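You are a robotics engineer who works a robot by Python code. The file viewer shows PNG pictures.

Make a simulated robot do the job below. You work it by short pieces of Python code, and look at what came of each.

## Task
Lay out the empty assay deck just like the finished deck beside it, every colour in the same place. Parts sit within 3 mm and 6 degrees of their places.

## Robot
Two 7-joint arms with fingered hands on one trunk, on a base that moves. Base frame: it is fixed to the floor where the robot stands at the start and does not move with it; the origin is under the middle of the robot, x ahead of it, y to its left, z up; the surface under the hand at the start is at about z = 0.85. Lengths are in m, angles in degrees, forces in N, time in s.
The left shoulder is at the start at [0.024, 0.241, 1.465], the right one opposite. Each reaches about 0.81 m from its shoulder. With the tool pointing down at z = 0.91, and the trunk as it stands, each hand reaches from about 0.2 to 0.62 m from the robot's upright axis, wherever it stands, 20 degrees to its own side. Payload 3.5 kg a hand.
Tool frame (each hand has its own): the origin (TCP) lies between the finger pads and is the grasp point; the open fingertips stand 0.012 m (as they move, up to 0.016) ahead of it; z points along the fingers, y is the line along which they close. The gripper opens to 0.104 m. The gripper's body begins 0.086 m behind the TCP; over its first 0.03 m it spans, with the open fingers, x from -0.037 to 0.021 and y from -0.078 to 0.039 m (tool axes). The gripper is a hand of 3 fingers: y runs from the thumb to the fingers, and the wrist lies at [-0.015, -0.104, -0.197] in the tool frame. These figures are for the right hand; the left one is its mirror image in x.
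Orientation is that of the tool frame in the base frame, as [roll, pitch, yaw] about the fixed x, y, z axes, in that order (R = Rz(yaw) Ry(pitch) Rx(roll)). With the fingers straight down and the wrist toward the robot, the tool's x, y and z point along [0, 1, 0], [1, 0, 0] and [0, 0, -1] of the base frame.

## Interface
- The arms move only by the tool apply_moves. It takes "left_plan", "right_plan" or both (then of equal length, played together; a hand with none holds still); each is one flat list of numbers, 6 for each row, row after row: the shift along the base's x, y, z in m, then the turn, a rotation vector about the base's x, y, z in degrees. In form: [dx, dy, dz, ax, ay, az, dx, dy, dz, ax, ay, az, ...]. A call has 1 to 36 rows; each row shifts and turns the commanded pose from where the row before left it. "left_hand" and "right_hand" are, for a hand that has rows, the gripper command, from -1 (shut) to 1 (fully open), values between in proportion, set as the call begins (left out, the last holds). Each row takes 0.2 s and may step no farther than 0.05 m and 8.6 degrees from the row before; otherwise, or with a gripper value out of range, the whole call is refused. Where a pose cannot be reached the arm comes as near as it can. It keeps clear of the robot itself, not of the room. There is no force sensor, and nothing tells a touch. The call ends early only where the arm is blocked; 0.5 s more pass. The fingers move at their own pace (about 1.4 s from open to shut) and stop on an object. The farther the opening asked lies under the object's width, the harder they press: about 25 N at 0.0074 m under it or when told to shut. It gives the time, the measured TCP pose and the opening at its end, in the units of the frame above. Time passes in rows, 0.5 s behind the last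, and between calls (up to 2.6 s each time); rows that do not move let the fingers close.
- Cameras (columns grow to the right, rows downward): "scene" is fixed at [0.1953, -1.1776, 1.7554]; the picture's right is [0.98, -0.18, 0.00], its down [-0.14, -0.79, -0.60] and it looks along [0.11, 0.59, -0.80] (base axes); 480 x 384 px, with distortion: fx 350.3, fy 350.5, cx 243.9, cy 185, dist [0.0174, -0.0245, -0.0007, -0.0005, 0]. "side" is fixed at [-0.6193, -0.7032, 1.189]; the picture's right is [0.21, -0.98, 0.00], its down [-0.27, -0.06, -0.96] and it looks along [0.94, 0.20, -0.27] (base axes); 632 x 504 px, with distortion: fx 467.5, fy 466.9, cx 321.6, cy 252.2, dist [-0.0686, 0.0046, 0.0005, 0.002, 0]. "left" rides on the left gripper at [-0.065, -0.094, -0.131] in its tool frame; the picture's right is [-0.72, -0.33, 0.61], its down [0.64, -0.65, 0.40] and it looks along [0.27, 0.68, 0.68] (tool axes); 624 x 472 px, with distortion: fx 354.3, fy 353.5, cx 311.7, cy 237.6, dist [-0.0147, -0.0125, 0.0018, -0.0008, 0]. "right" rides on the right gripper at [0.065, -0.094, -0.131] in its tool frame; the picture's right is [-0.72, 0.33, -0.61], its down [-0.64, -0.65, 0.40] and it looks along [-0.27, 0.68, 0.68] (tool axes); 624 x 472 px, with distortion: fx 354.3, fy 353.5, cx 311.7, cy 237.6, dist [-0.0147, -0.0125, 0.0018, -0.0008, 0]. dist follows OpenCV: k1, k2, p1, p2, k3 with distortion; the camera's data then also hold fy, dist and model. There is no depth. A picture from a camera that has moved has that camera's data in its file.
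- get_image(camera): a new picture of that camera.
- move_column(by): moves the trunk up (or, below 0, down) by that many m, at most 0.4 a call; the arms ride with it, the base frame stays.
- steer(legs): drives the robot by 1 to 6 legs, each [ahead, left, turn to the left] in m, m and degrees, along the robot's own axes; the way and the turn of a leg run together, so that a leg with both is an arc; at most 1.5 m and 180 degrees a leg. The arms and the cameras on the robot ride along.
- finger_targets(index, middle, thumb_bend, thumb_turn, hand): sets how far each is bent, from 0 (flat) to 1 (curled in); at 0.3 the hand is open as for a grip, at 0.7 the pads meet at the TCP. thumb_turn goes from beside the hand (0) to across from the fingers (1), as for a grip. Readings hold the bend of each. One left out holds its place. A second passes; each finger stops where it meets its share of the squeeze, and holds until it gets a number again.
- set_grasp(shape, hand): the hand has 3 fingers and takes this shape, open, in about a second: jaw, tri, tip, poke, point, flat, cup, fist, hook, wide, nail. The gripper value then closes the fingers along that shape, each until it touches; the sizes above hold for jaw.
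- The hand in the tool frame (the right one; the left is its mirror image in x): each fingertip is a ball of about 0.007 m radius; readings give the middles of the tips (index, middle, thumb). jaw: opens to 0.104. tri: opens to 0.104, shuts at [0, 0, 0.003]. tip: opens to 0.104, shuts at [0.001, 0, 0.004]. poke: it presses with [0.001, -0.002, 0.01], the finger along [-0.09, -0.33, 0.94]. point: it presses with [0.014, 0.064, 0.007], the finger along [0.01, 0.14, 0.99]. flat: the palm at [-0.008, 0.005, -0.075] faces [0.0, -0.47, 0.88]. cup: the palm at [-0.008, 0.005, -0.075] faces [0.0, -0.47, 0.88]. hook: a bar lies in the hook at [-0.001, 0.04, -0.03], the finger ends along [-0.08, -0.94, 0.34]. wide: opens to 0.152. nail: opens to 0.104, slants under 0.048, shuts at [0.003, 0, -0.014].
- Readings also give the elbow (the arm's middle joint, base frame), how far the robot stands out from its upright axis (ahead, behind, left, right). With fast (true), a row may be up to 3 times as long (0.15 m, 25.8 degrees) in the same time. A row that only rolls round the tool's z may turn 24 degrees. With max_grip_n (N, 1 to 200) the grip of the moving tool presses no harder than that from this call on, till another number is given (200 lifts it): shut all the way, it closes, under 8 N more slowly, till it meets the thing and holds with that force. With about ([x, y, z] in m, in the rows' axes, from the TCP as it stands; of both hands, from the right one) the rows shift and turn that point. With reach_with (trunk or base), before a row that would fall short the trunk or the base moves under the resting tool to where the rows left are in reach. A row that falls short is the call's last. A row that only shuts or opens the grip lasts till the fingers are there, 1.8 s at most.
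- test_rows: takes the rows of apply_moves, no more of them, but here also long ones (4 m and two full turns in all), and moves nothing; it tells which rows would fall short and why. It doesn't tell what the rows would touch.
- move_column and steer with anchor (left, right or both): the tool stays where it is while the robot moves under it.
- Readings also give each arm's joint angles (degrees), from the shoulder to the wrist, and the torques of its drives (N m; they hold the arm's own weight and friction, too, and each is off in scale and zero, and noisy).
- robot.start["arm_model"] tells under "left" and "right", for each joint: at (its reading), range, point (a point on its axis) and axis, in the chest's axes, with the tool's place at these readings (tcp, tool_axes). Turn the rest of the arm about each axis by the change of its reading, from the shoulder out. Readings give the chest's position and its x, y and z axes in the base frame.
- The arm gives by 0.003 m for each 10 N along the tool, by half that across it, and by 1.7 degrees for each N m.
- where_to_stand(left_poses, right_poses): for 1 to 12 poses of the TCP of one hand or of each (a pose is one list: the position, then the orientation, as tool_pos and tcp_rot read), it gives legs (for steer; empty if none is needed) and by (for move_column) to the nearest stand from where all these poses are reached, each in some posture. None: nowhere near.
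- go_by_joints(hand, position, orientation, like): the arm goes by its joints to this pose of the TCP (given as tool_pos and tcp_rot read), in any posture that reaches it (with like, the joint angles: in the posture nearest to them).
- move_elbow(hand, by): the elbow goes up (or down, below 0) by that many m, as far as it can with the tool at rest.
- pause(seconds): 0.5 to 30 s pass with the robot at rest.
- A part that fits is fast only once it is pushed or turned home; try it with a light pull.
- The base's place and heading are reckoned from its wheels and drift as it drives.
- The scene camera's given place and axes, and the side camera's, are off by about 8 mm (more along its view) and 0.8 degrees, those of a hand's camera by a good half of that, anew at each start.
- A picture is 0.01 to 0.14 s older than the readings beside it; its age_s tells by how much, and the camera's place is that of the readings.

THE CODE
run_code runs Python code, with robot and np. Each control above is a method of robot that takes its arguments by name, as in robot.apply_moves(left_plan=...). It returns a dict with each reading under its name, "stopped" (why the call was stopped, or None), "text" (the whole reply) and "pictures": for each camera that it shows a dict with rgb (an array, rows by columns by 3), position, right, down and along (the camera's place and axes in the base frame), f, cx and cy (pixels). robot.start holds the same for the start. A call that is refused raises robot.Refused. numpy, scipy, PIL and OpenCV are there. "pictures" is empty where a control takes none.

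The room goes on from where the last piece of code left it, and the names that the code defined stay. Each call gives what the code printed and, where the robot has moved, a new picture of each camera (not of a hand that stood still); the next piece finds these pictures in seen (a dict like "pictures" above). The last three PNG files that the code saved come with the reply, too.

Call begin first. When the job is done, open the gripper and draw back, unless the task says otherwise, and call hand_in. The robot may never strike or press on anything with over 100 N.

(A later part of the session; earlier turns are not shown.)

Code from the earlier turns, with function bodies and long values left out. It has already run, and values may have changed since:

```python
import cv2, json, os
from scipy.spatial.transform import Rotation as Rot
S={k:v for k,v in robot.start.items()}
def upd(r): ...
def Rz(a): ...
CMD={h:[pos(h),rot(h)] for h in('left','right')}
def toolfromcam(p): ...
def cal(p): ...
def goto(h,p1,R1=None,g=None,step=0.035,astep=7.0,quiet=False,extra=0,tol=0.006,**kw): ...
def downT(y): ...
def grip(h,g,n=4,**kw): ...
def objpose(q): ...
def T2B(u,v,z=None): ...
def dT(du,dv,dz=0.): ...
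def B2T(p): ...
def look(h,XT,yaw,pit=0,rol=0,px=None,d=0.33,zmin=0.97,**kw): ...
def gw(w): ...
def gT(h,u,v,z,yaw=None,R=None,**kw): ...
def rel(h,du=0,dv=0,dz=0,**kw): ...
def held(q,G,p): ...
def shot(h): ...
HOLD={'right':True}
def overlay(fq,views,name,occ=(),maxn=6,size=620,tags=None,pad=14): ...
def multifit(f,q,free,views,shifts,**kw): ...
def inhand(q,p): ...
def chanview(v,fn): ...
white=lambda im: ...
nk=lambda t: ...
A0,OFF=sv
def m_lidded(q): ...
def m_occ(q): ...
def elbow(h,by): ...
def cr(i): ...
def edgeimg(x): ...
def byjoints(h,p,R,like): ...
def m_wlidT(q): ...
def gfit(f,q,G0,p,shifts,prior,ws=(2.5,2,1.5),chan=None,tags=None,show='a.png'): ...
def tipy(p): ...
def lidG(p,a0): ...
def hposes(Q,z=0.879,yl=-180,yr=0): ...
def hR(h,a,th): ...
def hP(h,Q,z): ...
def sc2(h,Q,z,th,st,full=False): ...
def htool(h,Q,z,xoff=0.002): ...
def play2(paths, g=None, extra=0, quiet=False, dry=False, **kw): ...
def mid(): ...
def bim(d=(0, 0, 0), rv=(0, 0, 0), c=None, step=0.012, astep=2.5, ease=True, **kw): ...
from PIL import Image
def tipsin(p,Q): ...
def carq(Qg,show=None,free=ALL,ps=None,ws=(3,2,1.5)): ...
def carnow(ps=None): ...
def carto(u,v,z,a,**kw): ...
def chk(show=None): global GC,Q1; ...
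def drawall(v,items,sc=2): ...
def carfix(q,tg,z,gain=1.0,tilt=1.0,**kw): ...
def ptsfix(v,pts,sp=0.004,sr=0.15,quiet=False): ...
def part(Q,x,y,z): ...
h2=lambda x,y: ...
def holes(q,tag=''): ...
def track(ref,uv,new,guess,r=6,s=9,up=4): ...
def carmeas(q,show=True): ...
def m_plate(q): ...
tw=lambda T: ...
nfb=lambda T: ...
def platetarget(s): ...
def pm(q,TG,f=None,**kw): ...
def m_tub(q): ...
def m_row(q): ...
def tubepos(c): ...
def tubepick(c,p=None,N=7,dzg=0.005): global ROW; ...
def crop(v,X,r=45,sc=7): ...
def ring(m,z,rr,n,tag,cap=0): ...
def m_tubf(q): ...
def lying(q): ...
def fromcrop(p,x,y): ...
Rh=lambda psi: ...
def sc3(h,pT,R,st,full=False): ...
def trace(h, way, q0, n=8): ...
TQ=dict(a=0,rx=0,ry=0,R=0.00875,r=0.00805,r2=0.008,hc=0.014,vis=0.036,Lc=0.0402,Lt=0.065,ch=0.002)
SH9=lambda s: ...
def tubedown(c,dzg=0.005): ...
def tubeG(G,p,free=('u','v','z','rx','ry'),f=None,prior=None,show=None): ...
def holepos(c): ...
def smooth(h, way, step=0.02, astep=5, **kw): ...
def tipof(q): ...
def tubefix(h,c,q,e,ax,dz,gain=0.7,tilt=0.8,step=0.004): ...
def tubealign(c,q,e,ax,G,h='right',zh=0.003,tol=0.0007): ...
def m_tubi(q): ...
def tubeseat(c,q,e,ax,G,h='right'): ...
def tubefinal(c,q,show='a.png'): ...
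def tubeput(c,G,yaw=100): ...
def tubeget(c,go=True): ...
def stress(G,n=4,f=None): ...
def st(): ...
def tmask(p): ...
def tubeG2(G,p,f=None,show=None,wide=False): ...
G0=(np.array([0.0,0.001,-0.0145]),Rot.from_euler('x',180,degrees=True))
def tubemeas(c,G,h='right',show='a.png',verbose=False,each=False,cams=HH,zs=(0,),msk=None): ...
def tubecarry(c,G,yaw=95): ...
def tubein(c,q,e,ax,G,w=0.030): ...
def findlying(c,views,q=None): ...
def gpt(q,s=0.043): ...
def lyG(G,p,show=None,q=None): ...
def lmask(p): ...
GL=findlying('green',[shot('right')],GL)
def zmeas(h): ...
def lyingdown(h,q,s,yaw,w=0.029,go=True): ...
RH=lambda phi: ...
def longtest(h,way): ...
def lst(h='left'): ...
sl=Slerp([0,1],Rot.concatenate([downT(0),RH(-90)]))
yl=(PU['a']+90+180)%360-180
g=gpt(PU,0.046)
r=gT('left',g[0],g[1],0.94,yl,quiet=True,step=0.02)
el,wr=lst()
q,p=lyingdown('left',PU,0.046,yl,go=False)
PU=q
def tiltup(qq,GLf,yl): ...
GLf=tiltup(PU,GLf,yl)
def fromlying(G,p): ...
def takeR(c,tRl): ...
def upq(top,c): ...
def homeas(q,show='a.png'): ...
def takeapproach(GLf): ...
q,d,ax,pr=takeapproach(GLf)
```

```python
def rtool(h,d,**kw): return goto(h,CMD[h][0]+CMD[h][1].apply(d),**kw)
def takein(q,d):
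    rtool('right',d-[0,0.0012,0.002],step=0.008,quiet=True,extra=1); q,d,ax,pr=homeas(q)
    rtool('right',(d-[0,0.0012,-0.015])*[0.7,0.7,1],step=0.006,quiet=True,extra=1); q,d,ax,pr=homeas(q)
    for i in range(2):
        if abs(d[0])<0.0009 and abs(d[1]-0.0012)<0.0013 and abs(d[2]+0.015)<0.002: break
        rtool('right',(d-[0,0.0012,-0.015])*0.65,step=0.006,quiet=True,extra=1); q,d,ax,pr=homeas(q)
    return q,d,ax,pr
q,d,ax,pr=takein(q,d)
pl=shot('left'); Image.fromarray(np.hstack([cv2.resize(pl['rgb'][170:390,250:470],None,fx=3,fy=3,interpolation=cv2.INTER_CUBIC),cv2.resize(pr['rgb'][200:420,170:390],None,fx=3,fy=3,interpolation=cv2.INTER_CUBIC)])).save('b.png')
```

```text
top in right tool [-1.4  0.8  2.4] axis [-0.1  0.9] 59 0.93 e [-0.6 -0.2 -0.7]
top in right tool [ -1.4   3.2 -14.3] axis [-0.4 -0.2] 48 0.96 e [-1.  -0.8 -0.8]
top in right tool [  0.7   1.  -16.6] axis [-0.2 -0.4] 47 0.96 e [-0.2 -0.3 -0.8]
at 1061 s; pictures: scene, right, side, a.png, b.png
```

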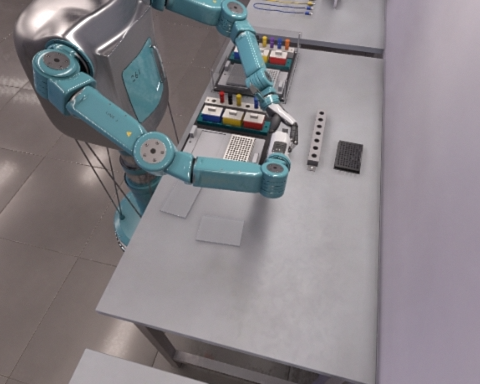

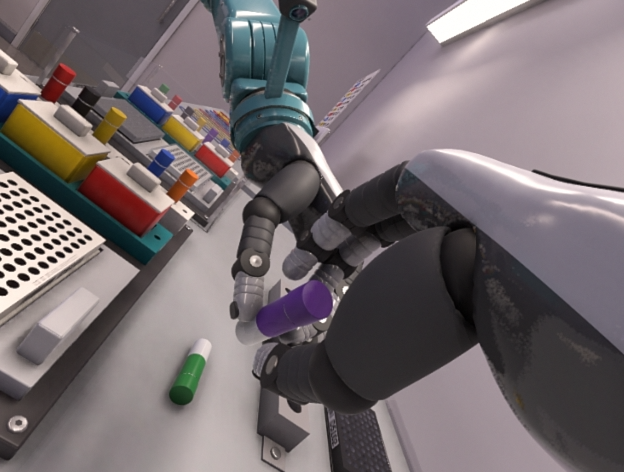

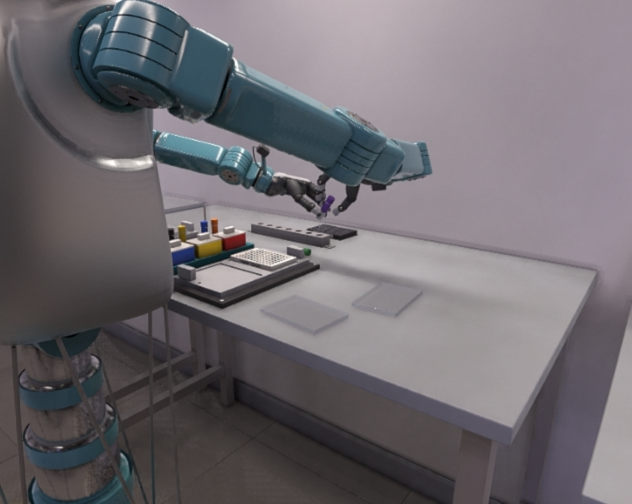

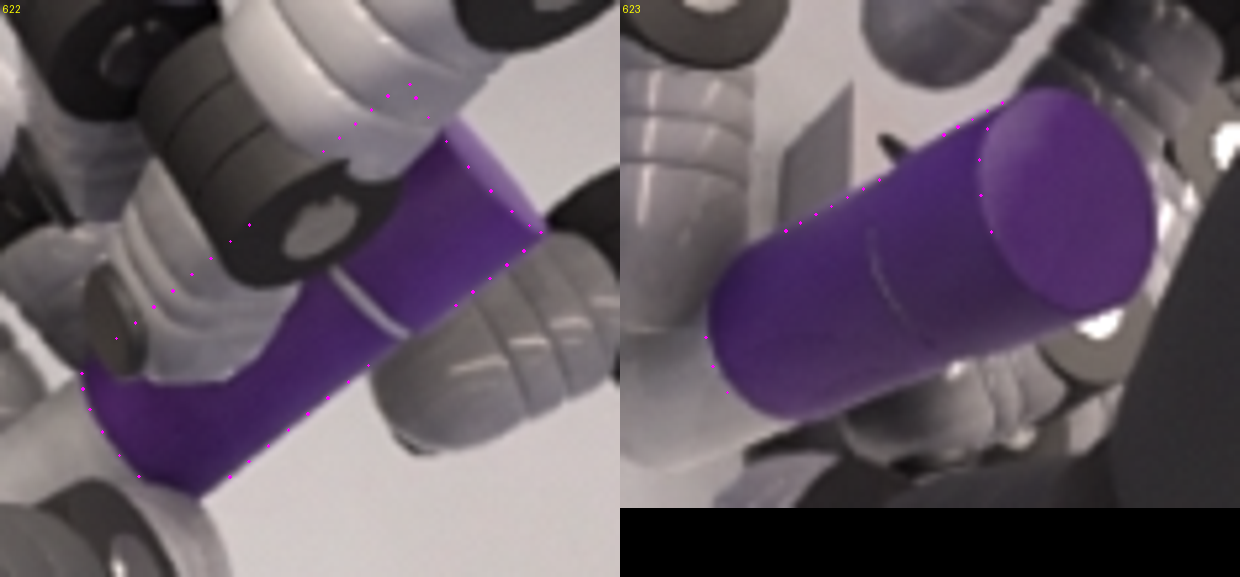

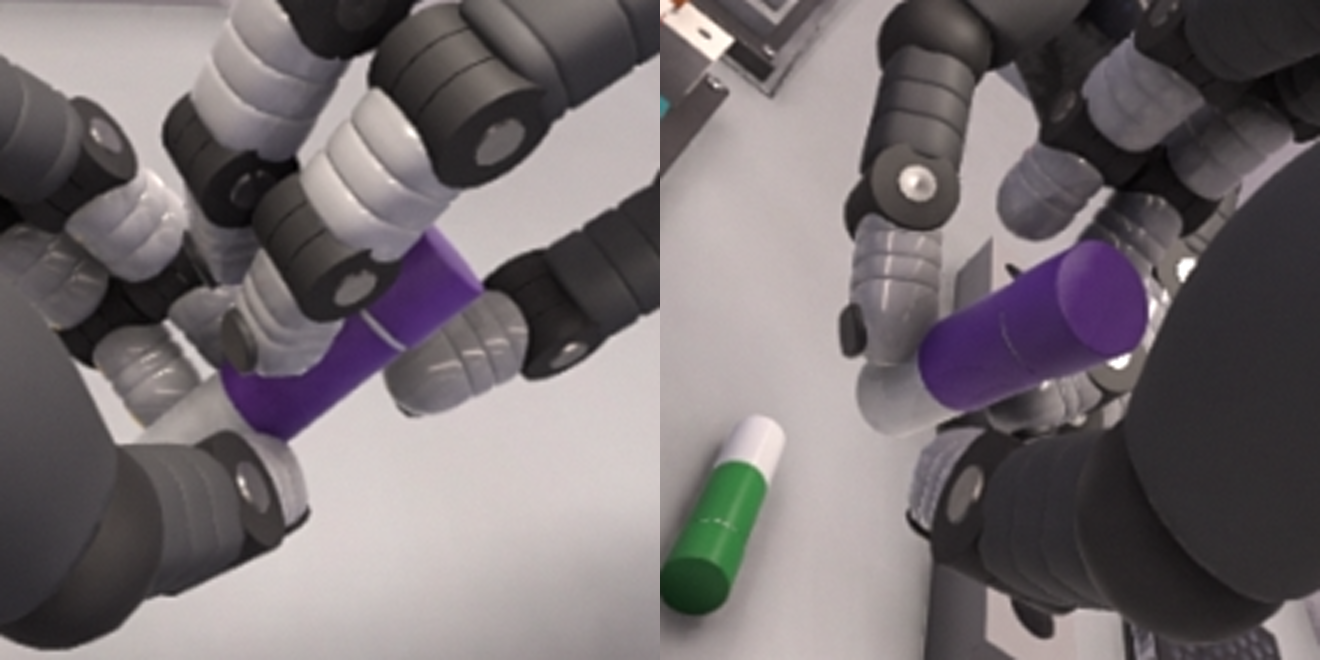

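```python
r=grip('right',gw(0.0065),7,max_grip_n=16)
print({k:v for k,v in S.items() if 'right' in k and k not in('pictures','text')} if isinstance(S,dict) else None)
```

```text
{'right_tool_pos': [0.4093, -0.4929, 0.9906], 'right_tcp_rot': [146.3, -0.4, 156.0], 'right_grip_width': 0.0101, 'right_shape': 'tri', 'right_bend': [0.67, 0.68, 0.66, 1.0], 'right_fingertips': [[0.0096, 0.0112, 0.0037], [-0.009, 0.0102, 0.0034], [-0.0002, -0.012, 0.0016]], 'right_joint angles': [70.2, 22.0, -57.6, 37.0, 130.2, -78.2, -91.8], 'right_joint torques': [14.57, 0.11, 2.69, 2.45, 0.87, 0.04, 0.12], 'right_elbow': [0.0801, -0.5881, 1.1373], "right joints allow a turn about the tool's z of": [50.0, 0.0], 'right hand out of reach, approached as far as the arm can': 'row 1'}
at 1064 s; pictures: scene, right, side
```

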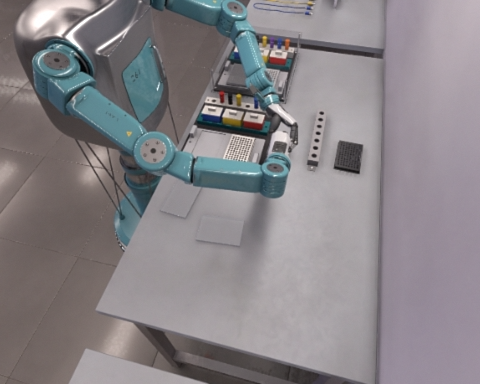

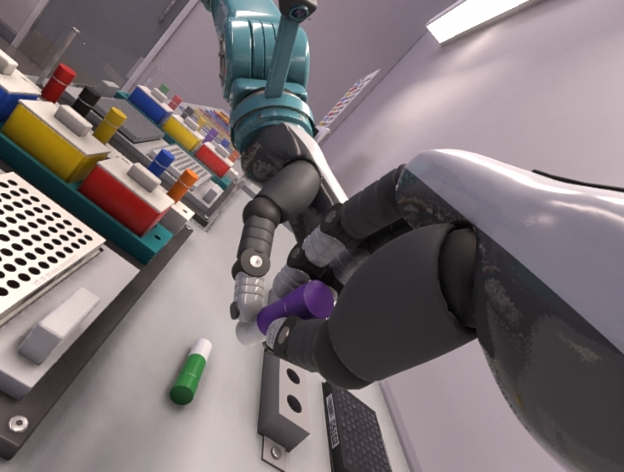

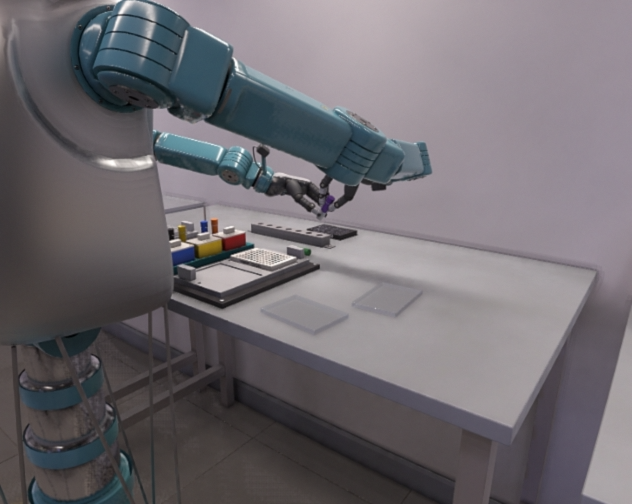

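```python
import inspect
print(G0)
G,q2=tubeG2(G0,shot('right'),f=m_tubi,wide=True)
print(G)
print(lst('right'),lst('left'))
```

```text
(array([ 0.    ,  0.001 , -0.0145]), Rotation.from_matrix(array([[ 1.0000000e+00,  0.0000000e+00,  0.0000000e+00],
                            [ 0.0000000e+00, -1.0000000e+00, -1.2246468e-16],
                            [ 0.0000000e+00,  1.2246468e-16, -1.0000000e+00]])))
G top [  0.2   1.4 -16.6] axis [-0.2 -0.1] 32 0.91 0.0101
(array([ 0.00022753,  0.00144987, -0.01655962]), Rotation.from_matrix(array([[ 0.99999298, -0.00107805,  0.00358983],
                            [-0.00108286, -0.99999852,  0.00133935],
                            [ 0.00358838, -0.00134322, -0.99999266]])))
right [ 0.593 -0.277  0.991] wrist [ 0.608 -0.473  1.097] elbow [ 0.33  -0.497  1.137] [70.2, 22.0, -57.6, 37.0, 130.2, -78.2, -91.8]
left [ 0.59  -0.256  0.97 ] wrist [ 0.487 -0.086  1.071] elbow [0.334 0.139 1.138] [74.2, 17.9, -92.2, 77.7, 32.0, -20.1, 112.2]
(array([ 0.33000854, -0.49662515,  1.1373    ]), array([ 0.60786623, -0.47270764,  1.09668383])) (array([0.33428196, 0.13901134, 1.1383    ]), array([ 0.48659639, -0.0860414 ,  1.07142353]))
at 1064 s; pictures: none, as the robot has not moved
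```

```python
p0,R0=CMD['right']; c=-R0.apply([0,0,1])
print(longtest('right',[(p0+c*0.02,R0),(p0+c*0.05,R0),(T2B(0.57,-0.30,1.03),downT(92))])[:400])
```

```text
every row is in reach
right fingertips at the last pose, as now bent (base frame): [[0.375, -0.493, 1.026], [0.391, -0.501, 1.027], [0.374, -0.518, 1.028]]
at 1064 s; pictures: scene, side
```

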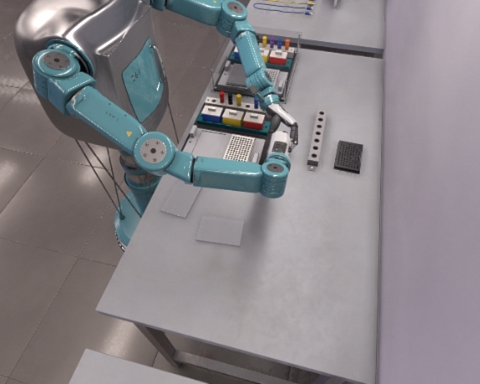

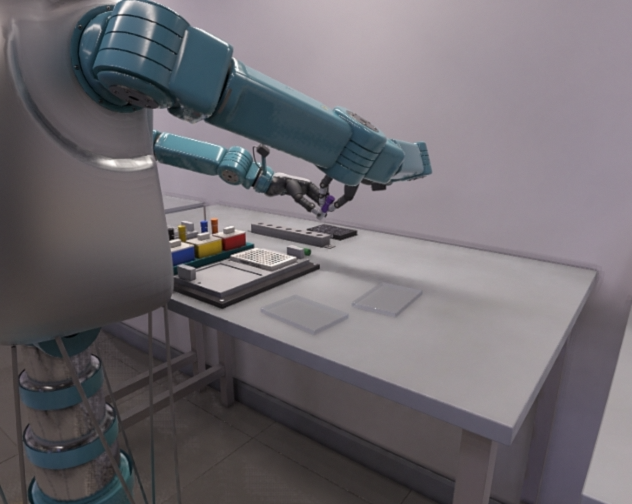

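```python
grip('left',gw(0.03),6); print(S['left_grip_width'],S['right_fingertips'])
G,q2=tubeG2(G,shot('right'),f=m_tubi,wide=True)
p0,R0=CMD['right']; c=-R0.apply([0,0,1])
smooth('right',[(p0+c*0.05,R0)],step=0.008,astep=3)
G,q2=tubeG2(G,shot('right'),wide=True,show='a.png'); print(S['right_fingertips']); lst('right')
```

```text
0.0304 [[0.0096, 0.0112, 0.0037], [-0.0082, 0.0102, 0.004], [-0.0013, -0.012, 0.002]]
G top [ -0.7   2.8 -15.1] axis [-0.3 -0.8] 32 0.94 0.0101
right at [ 0.5923 -0.3037  1.0303] w 0.0102
G top [ -0.1   1.8 -16.3] axis [ 0.7 -1.5] 52 0.94 0.0102
[[0.0096, 0.0112, 0.0037], [-0.0088, 0.0099, 0.0026], [-0.0013, -0.012, 0.002]]
right [ 0.592 -0.304  1.03 ] wrist [ 0.607 -0.5    1.136] elbow [ 0.326 -0.524  1.155] [72.5, 26.8, -55.9, 42.2, 129.9, -80.6, -86.8]
at 1068 s; pictures: scene, right, left, side, a.png
```

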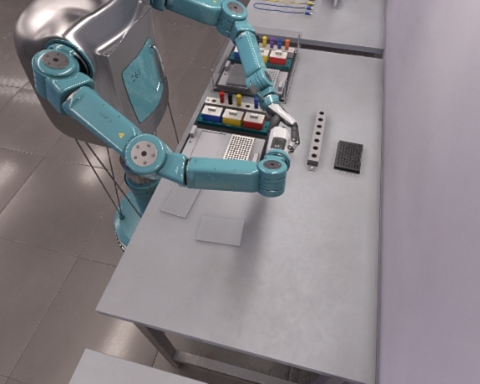

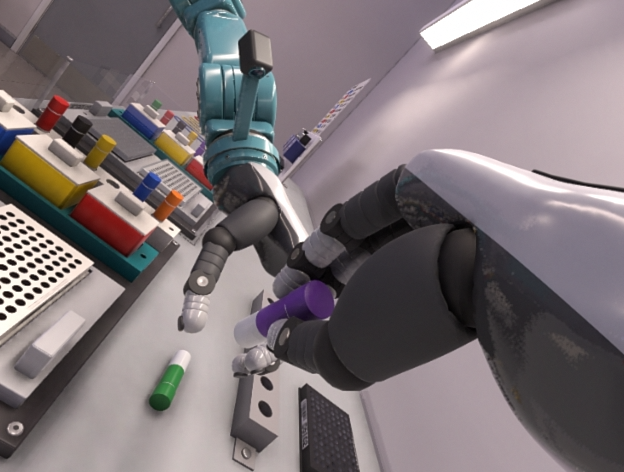

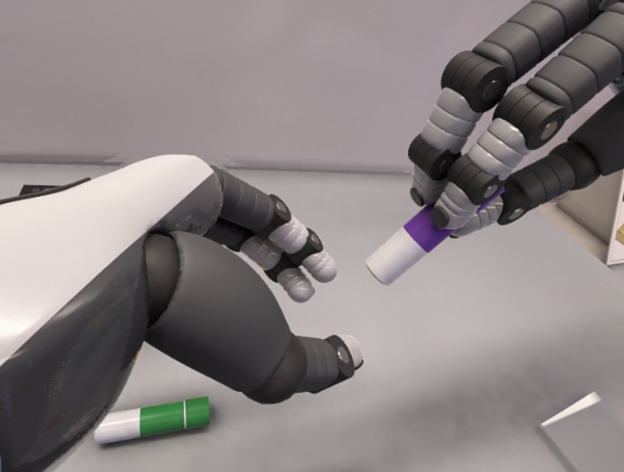

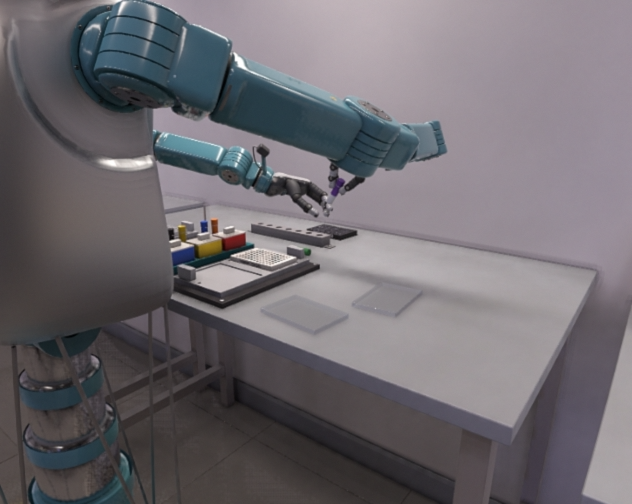

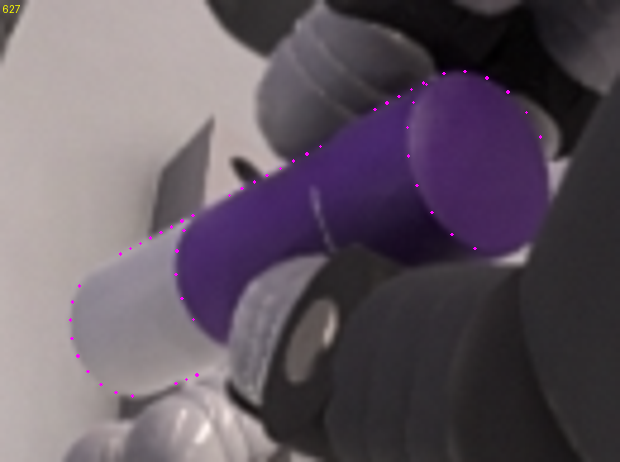

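```python
HOLD['left']=False
smooth('left',[(T2B(0.59,-0.20,0.98),sl(0.4)),(T2B(0.585,-0.12,1.00),sl(0.1)),(T2B(0.575,-0.06,1.03),downT(0))],step=0.02,astep=5); lst()
smooth('right',[(T2B(0.57,-0.28,1.01),downT(90))],step=0.010,astep=3); lst('right')
G,q2=tubeG2(G,shot('right'),wide=True,show='a.png'); print(S['right_fingertips'])
```

```text
left at [ 0.5753 -0.0602  1.0309] w 0.0304
left [ 0.575 -0.06   1.031] wrist [ 0.472 -0.045  1.228] elbow [0.336 0.186 1.312] [110.7, 26.3, -114.7, 97.0, 63.1, -60.3, 82.3]
right at [ 0.5701 -0.282   1.0096] w 0.0098
right [ 0.57  -0.282  1.01 ] wrist [ 0.583 -0.386  1.207] elbow [ 0.338 -0.523  1.199] [83.2, 27.3, -75.6, 63.2, 107.6, -72.2, -59.6]
G top [  0.2   1.5 -16.4] axis [ 0.3 -0.8] 51 0.92 0.0098
[[0.0096, 0.0112, 0.0037], [-0.0088, 0.0099, 0.0026], [-0.0013, -0.012, 0.002]]
at 1075 s; pictures: scene, right, left, side, a.png
```

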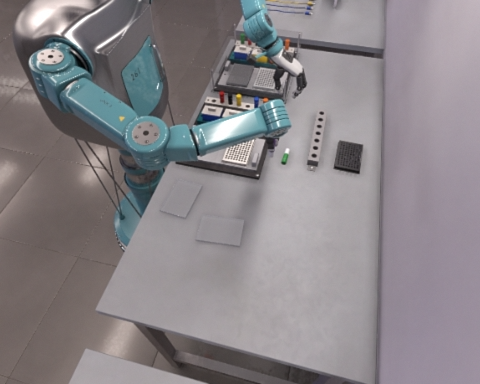

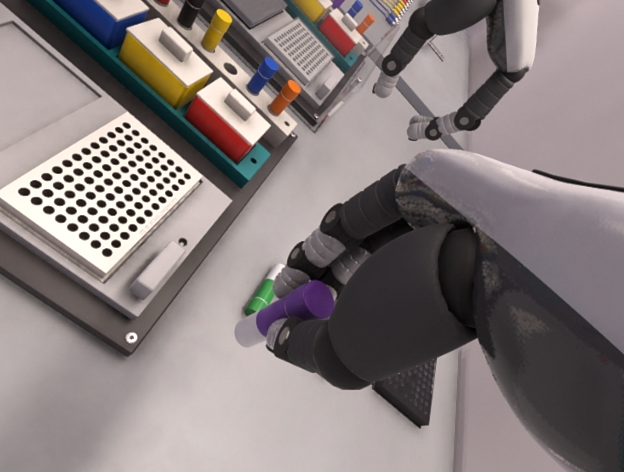

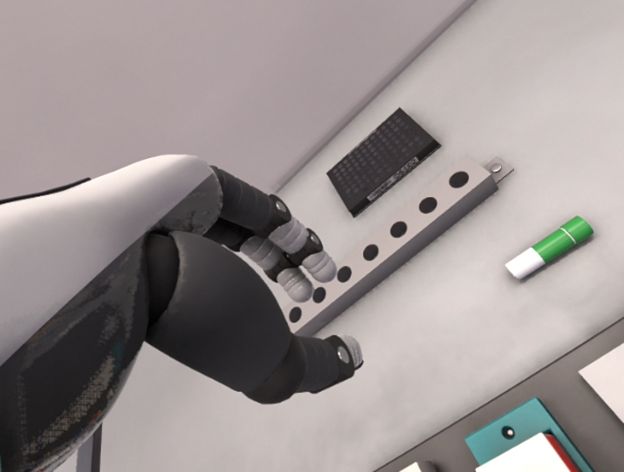

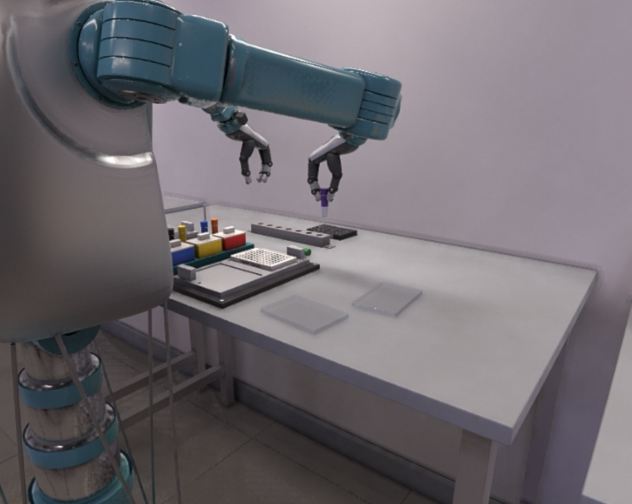

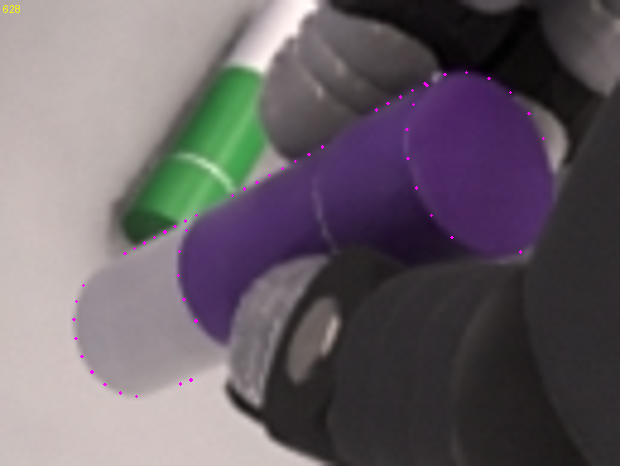

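```python
H=holepos('purple'); print(H,holepos('green'))
p=look('left',(0.39,0.007,0.89),-45,-10,0,px=(470,200),d=0.37,zmin=1.02); lst()
print(longtest('right',[(T2B(0.57,-0.10,0.995),downT(90)),(T2B(H[0],H[1],0.995),downT(90)),(T2B(H[0],H[1],0.915),downT(90))])[:300])
```

```text
[0.4261868  0.00642062 0.8886    ] [0.2941868  0.00642062 0.8886    ]
left [0.365 0.18  1.043] wrist [0.279 0.288 1.219] elbow [0.007 0.37  1.212] [122.2, 106.1, -118.1, 127.3, 104.5, -49.7, -29.9]
every row is in reach
right fingertips at the last pose, as now bent (base frame): [[0.367, -0.154, 0.911], [0.383, -0.163, 0.912], [0.367, -0.18, 0.913]]
at 1078 s; pictures: scene, left, side
```

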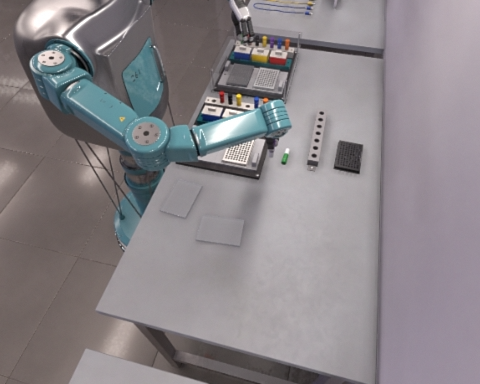

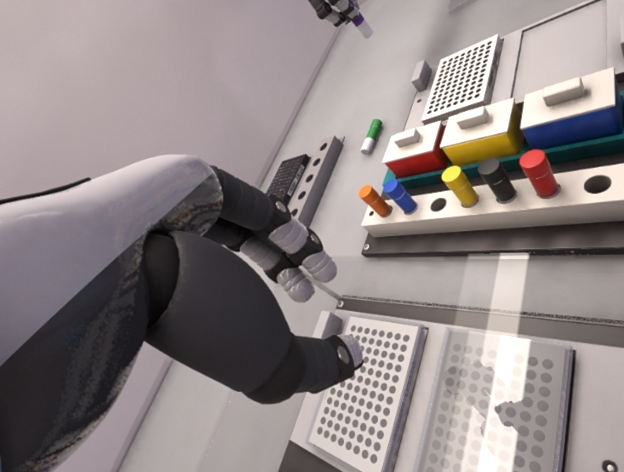

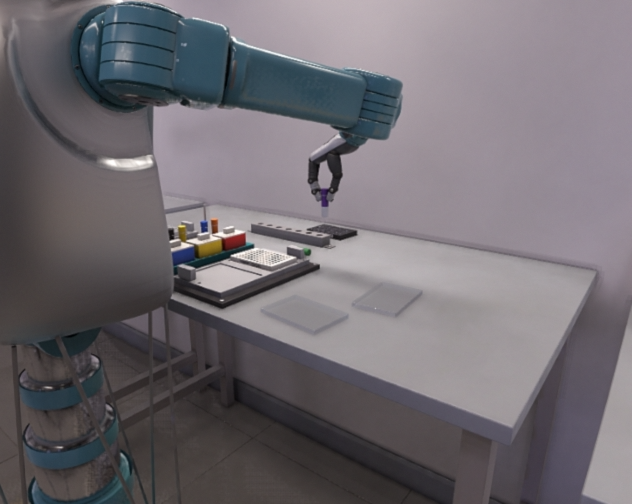

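```python
c='purple'
smooth('right',[(T2B(0.56,-0.10,0.997),downT(90)),(T2B(H[0],H[1]-0.0015,0.997),downT(90))],step=0.014,astep=3)
G,q2=tubeG2(G,shot('right'),wide=True); print(S['right_fingertips'])
assert abs(G[0][2]+0.0164)<0.003
b=tipof(held(TQ,G,shot('right')))[0]; print(b-H)
smooth('right',[(CMD['right'][0]+dT(H[0]-b[0],H[1]-b[1],0.903-b[2]),downT(90))],step=0.010,astep=3)
q,e,ax,G=tubemeas(c,G)
```

```text
right at [0.4256 0.0023 0.9961] w 0.0099
G top [  0.3   1.9 -16.2] axis [-0.2 -1.8] 53 0.98 0.0099
[[0.0096, 0.0112, 0.0037], [-0.0076, 0.0099, 0.0031], [-0.0013, -0.012, 0.002]]
[-0.00088692 -0.00271194  0.0593506 ]
right at [0.4278 0.0037 0.9518] w 0.0097
fit end [ 0.5 -0.9 14.9] at rim [ 0.5 -0.9] lean [0.4 1.8] 91 0.97 cmd [ 1.  -3.1  0.4] w 0.0097
at 1086 s; pictures: scene, right, side, a.png
```

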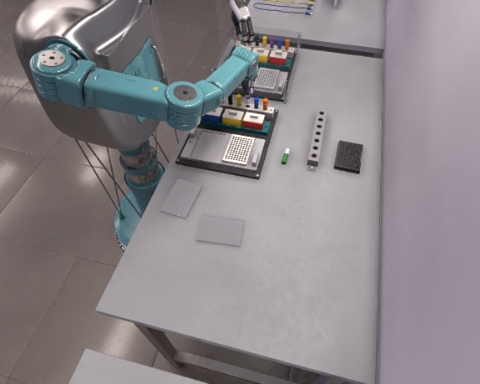

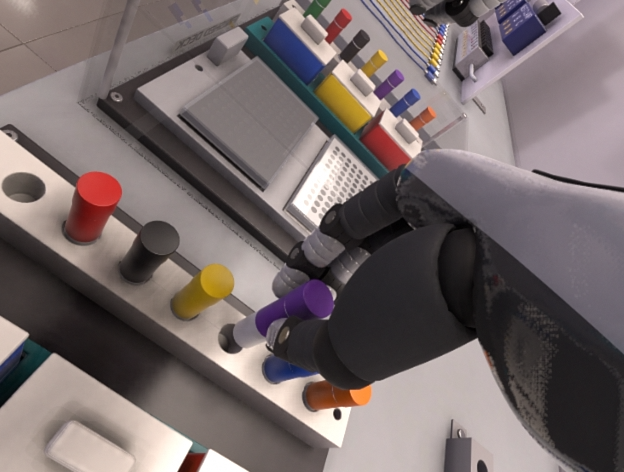

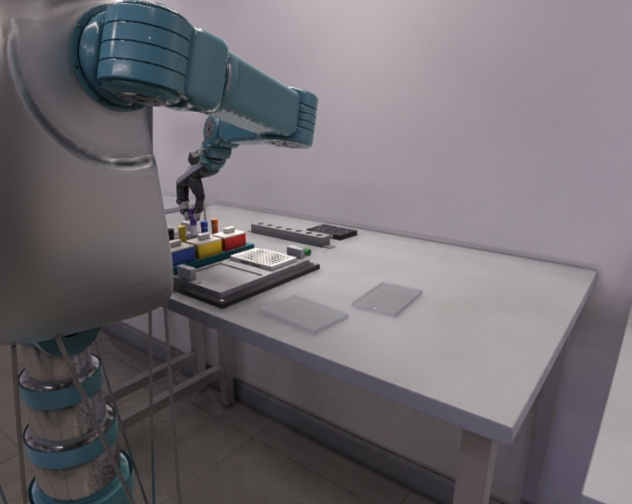

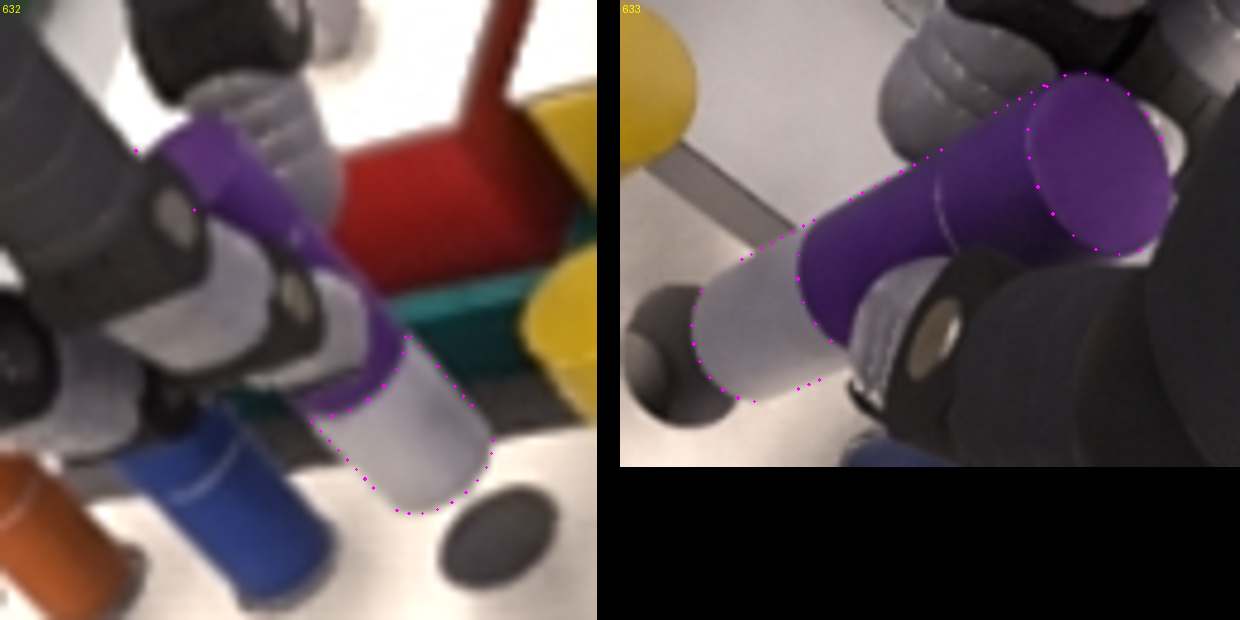

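```python
q,e,ax,G=tubealign(c,q,e,ax,G)
qf=tubein(c,q,e,ax,G)
```

```text
fit end [1.5 1.  4.3] at rim [1.5 1. ] lean [-0.8 -0.5] 88 0.95 cmd [ 0.6 -1.5  0.4] w 0.009
fit end [0.2 0.5 3.2] at rim [0.2 0.5] lean [-0.5 -0.2] 88 0.9 cmd [-0.4 -1.9  0.1] w 0.009
fit end [-0.2  0.6 -4.4] at rim [-0.3  0.6] lean [-0.5 -0.2] 42 0.98 cmd [ 0.1 -2.1  0.2] w 0.009
fit end [ -0.    0.5 -22.3] at rim [-0.2  0.5] lean [-0.5  0. ] 41 0.9 cmd [ 0.3 -2.3 -0.1] w 0.009
purple final top [-0.5  0.6] 0.931 tilt 0.0 0.1 92 0.97
at 1094 s; pictures: scene, right, side, a.png
```

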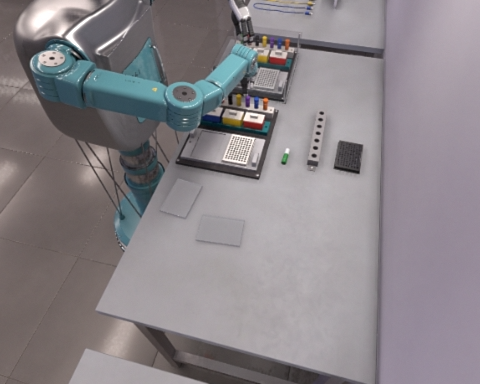

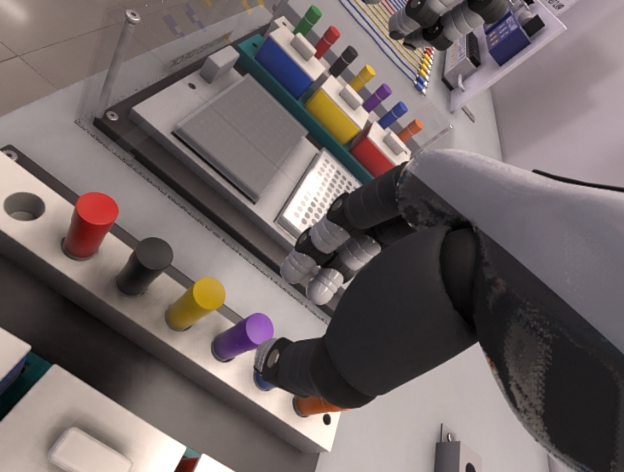

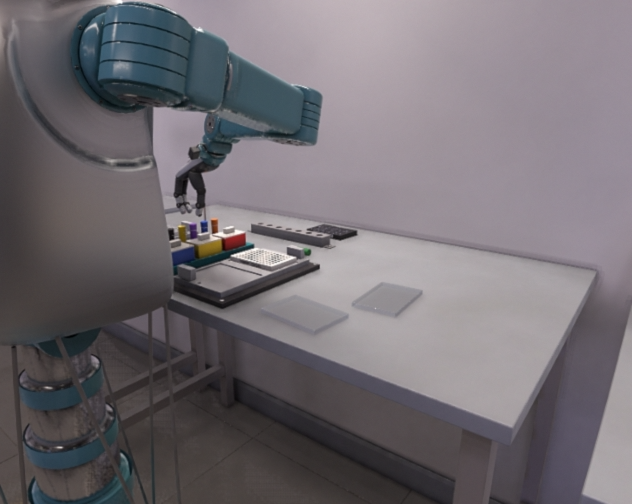

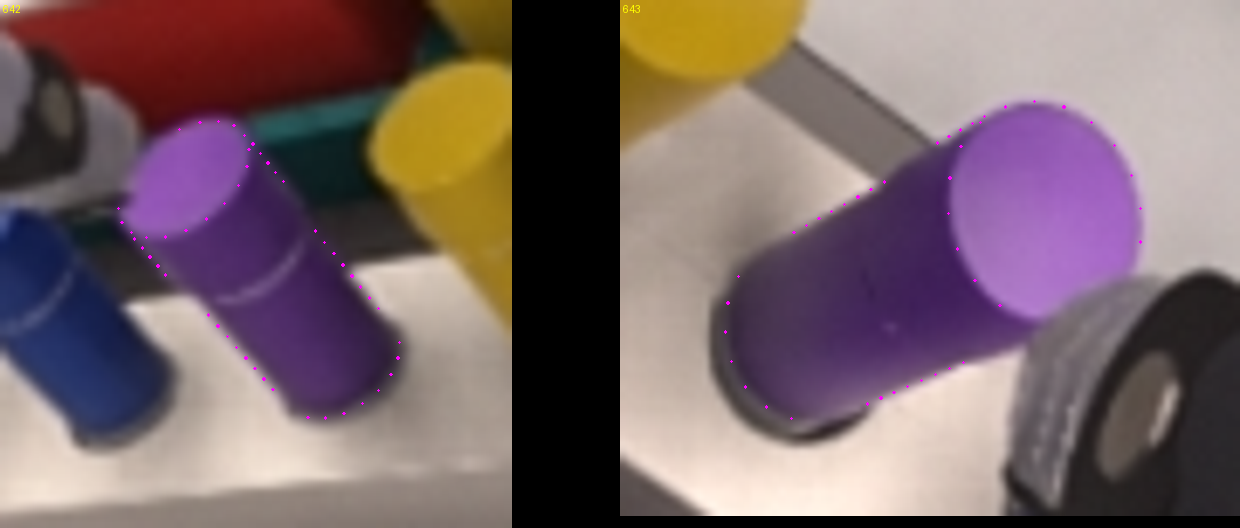

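```python
smooth('right',[(T2B(0.44,-0.02,1.02),downT(90)),(T2B(0.55,-0.42,1.05),downT(90))],step=0.035,astep=6); lst('right')
print({k:(round(v,4) if isinstance(v,float) else None) for k,v in GL.items() if not k.startswith('_')})
yl=GL['a']+90; g=gpt(GL,0.046); print(g,yl)
smooth('left',[(T2B(0.55,0.0,1.04),downT(-10)),(T2B(g[0],g[1],1.0),downT(yl))],step=0.035,astep=6); lst()
r=gT('left',g[0],g[1],0.94,yl,g=gw(0.029),quiet=True,extra=1); lst()
```

```text
right at [ 0.5505 -0.421   1.0494] w 0.0297
right [ 0.551 -0.421  1.049] wrist [ 0.565 -0.526  1.246] elbow [ 0.296 -0.601  1.221] [86.7, 44.7, -74.2, 66.8, 115.2, -82.6, -69.5]
{'u': np.float64(0.6017), 'v': np.float64(-0.2073), 'z': 0.8578, 'a': np.float64(-93.3396), 'rx': None, 'ry': -0.7, 'R': 0.0088, 'r': 0.008, 'r2': 0.008, 'Lc': 0.0402, 'Lt': 0.065, 'ch': 0.002}
[ 0.6043531  -0.16136835  0.8635    ] -3.3396420790557073
left at [ 0.6028 -0.1616  0.9994] w 0.0304
left [ 0.603 -0.162  0.999] wrist [ 0.5   -0.141  1.196] elbow [0.361 0.09  1.271] [101.8, 8.2, -110.0, 76.5, 63.0, -59.9, 77.6]
left [ 0.602 -0.161  0.94 ] wrist [ 0.499 -0.141  1.136] elbow [0.363 0.079 1.238] [95.9, 6.4, -113.5, 73.1, 57.5, -55.6, 81.3]
at 1102 s; pictures: scene, right, left, side
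```

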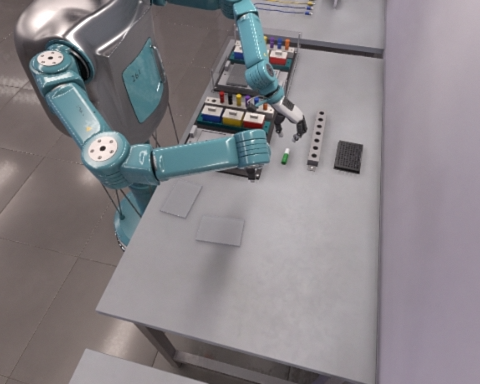

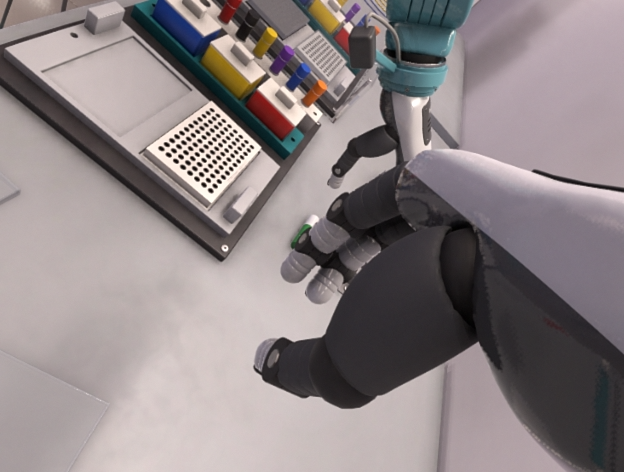

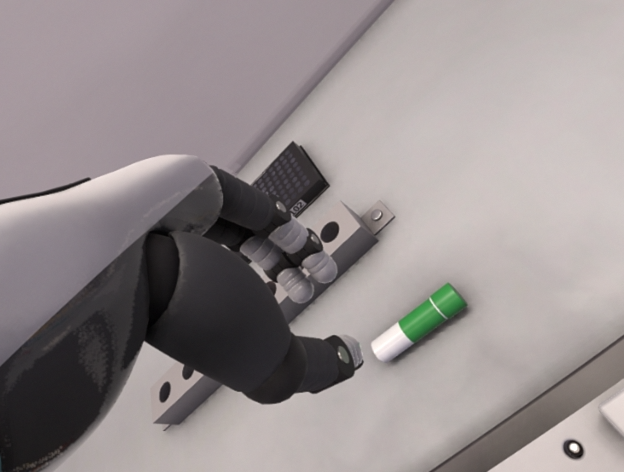

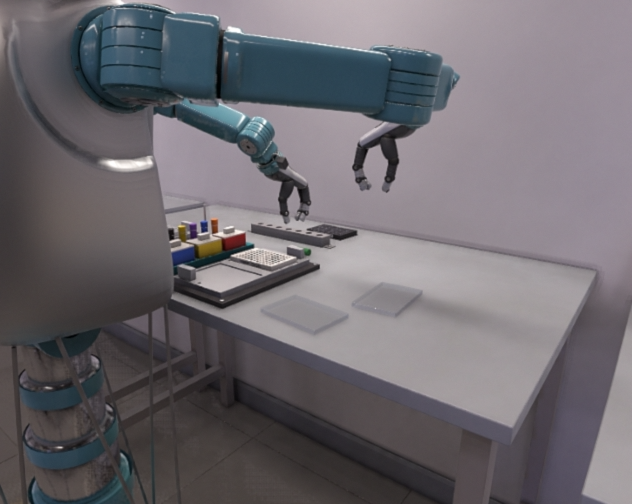

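```python
q,p=lyingdown('left',GL,0.046,yl,go=False); GL=q; lst()
overlay([(lying,q)],[p],'a.png')
```

```text
u=603.56(0.14) v=-209.93(0.12) a=-93.14(0.12) | n=59/59 in=0.88 med=0.15 emax=0.0
rel [  1.   -4.3 -23.8] 0.2
z 0.8673 rel [ 0.3 -0.9 -3.3]
zs [0.8673 0.8648 0.8629 0.8617 0.8614 0.8625] lag 2.2
eased to 0.8621
left [ 0.606 -0.165  0.862] wrist [ 0.502 -0.145  1.059] elbow [0.361 0.055 1.185] [85.9, 1.9, -115.7, 61.9, 51.5, -49.5, 82.5]
at 1109 s; pictures: scene, left, side, a.png
```

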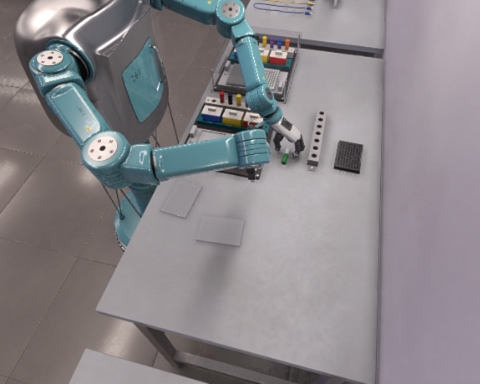

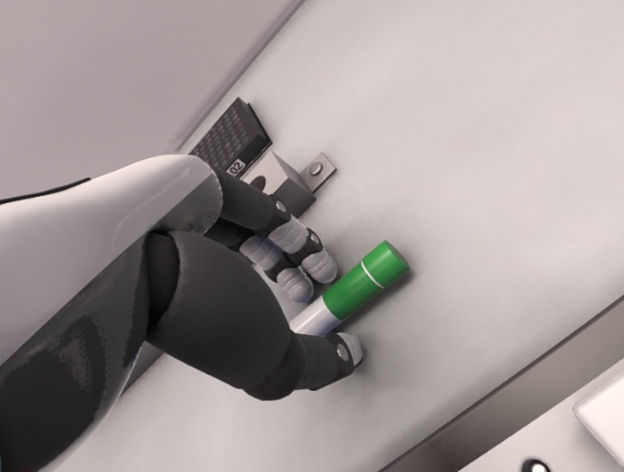

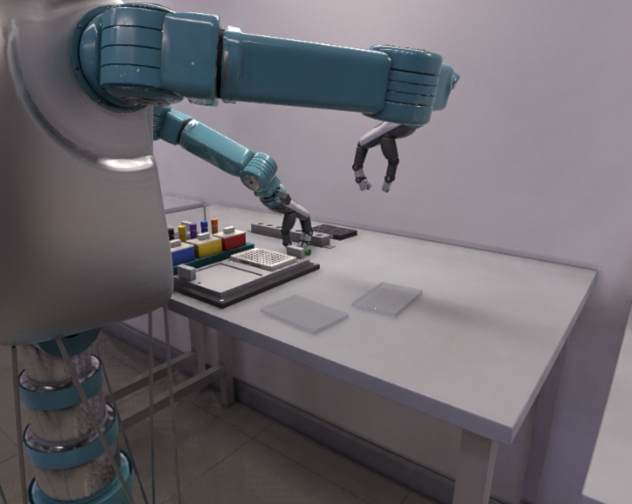

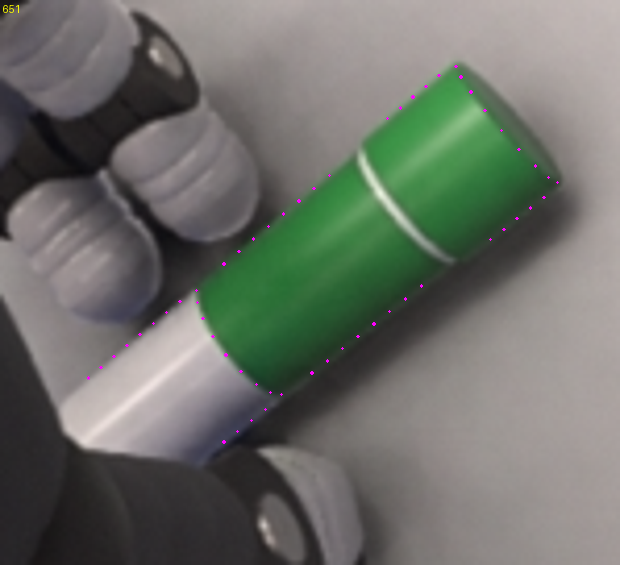

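```python
GLf=inhand(q,p)
grip('left',gw(0.0085),7,max_grip_n=14); print(S['left_fingertips'],S['left_grip_width'])
rel('left',dz=0.006,step=0.003,quiet=True,extra=1)
GLf=lyG(GLf,shot('left'),show='a.png',q=GL)
```

```text
[[-0.0089, 0.0136, 0.0041], [0.0091, 0.0141, 0.003], [0.0002, -0.0116, 0.0017]] 0.0156
top [-46.1   0.2   2.2] axis at x=0 [-0.2  3.3] dir [ 0.5 -1.3] 49 0.96 [[-8.9, 13.6, 4.1], [9.1, 14.1, 3.0], [0.2, -11.6, 1.7]] 0.0156
at 1112 s; pictures: scene, left, side, a.png
```

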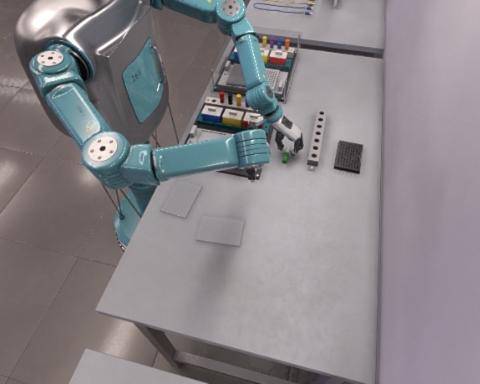

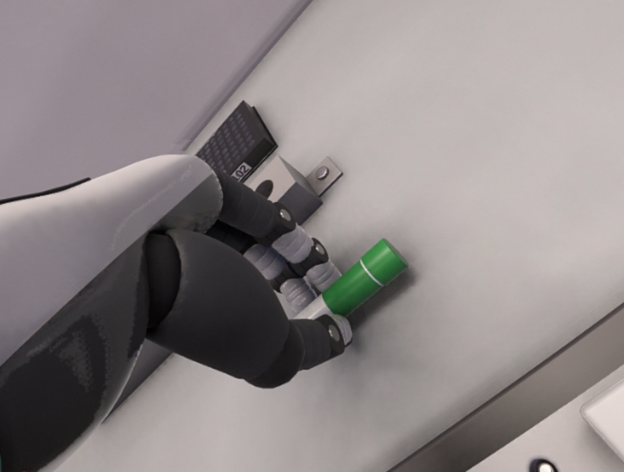

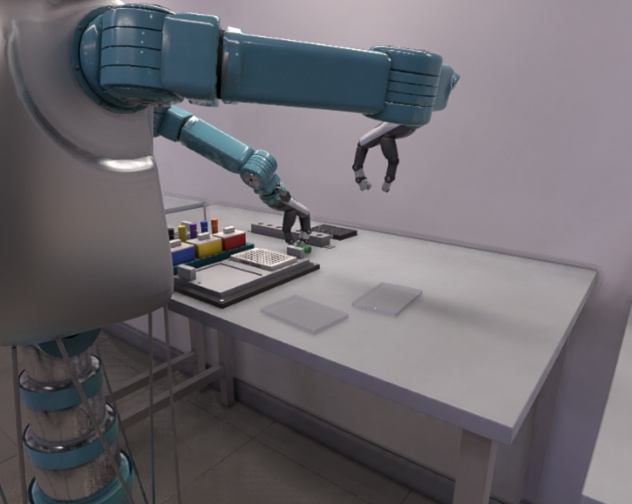

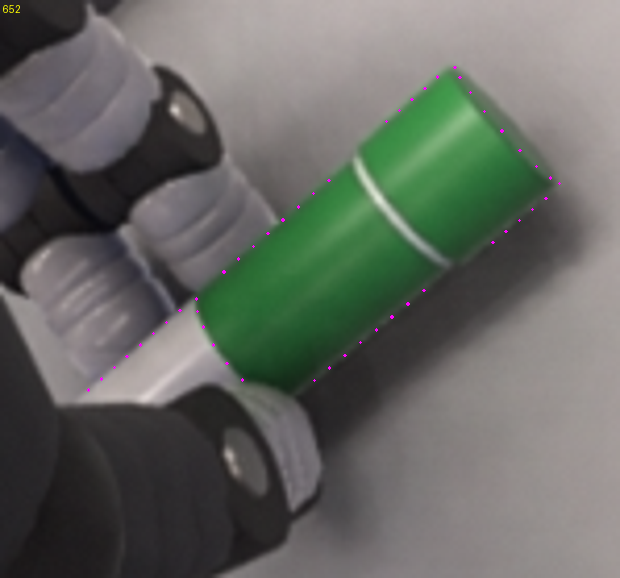

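```python
GLf=tiltup(GL,GLf,yl)
```

```text
left at [ 0.5956 -0.1696  0.949 ] w 0.0151
left [ 0.596 -0.17   0.949] wrist [ 0.492 -0.155  1.146] elbow [0.364 0.074 1.246] [96.6, 5.3, -112.9, 74.4, 57.6, -59.3, 85.7]
top [-45.9   0.3   2.9] axis at x=0 [-0.2  3.5] dir [ 0.7 -0.8] 49 0.94 [[-9.9, 12.6, 3.6], [9.3, 13.1, 3.5], [0.2, -11.6, 1.7]] 0.0151
left at [ 0.5904 -0.2124  0.9591] w 0.0151
left [ 0.59  -0.212  0.959] wrist [ 0.487 -0.11   1.128] elbow [0.355 0.125 1.212] [89.5, 14.8, -105.0, 80.8, 48.2, -41.0, 98.8]
top [-45.3   1.5   3.9] axis at x=0 [0.4 4.7] dir [ 1.3 -1. ] 47 0.96 [[-7.8, 12.7, 4.2], [9.3, 13.1, 3.5], [-1.1, -12.0, 2.2]] 0.0151
left at [ 0.5899 -0.2559  0.969 ] w 0.0151
left [ 0.59  -0.256  0.969] wrist [ 0.486 -0.086  1.07 ] elbow [0.333 0.141 1.136] [73.3, 18.1, -91.1, 78.2, 31.1, -20.8, 111.8]
top [-45.2   1.6   3.9] axis at x=0 [0.8 5.3] dir [ 0.9 -1.8] 48 1.0 [[-7.8, 12.7, 4.2], [9.3, 13.1, 3.5], [-1.1, -12.0, 2.2]] 0.0151
at 1119 s; pictures: scene, left, side, b.png
```

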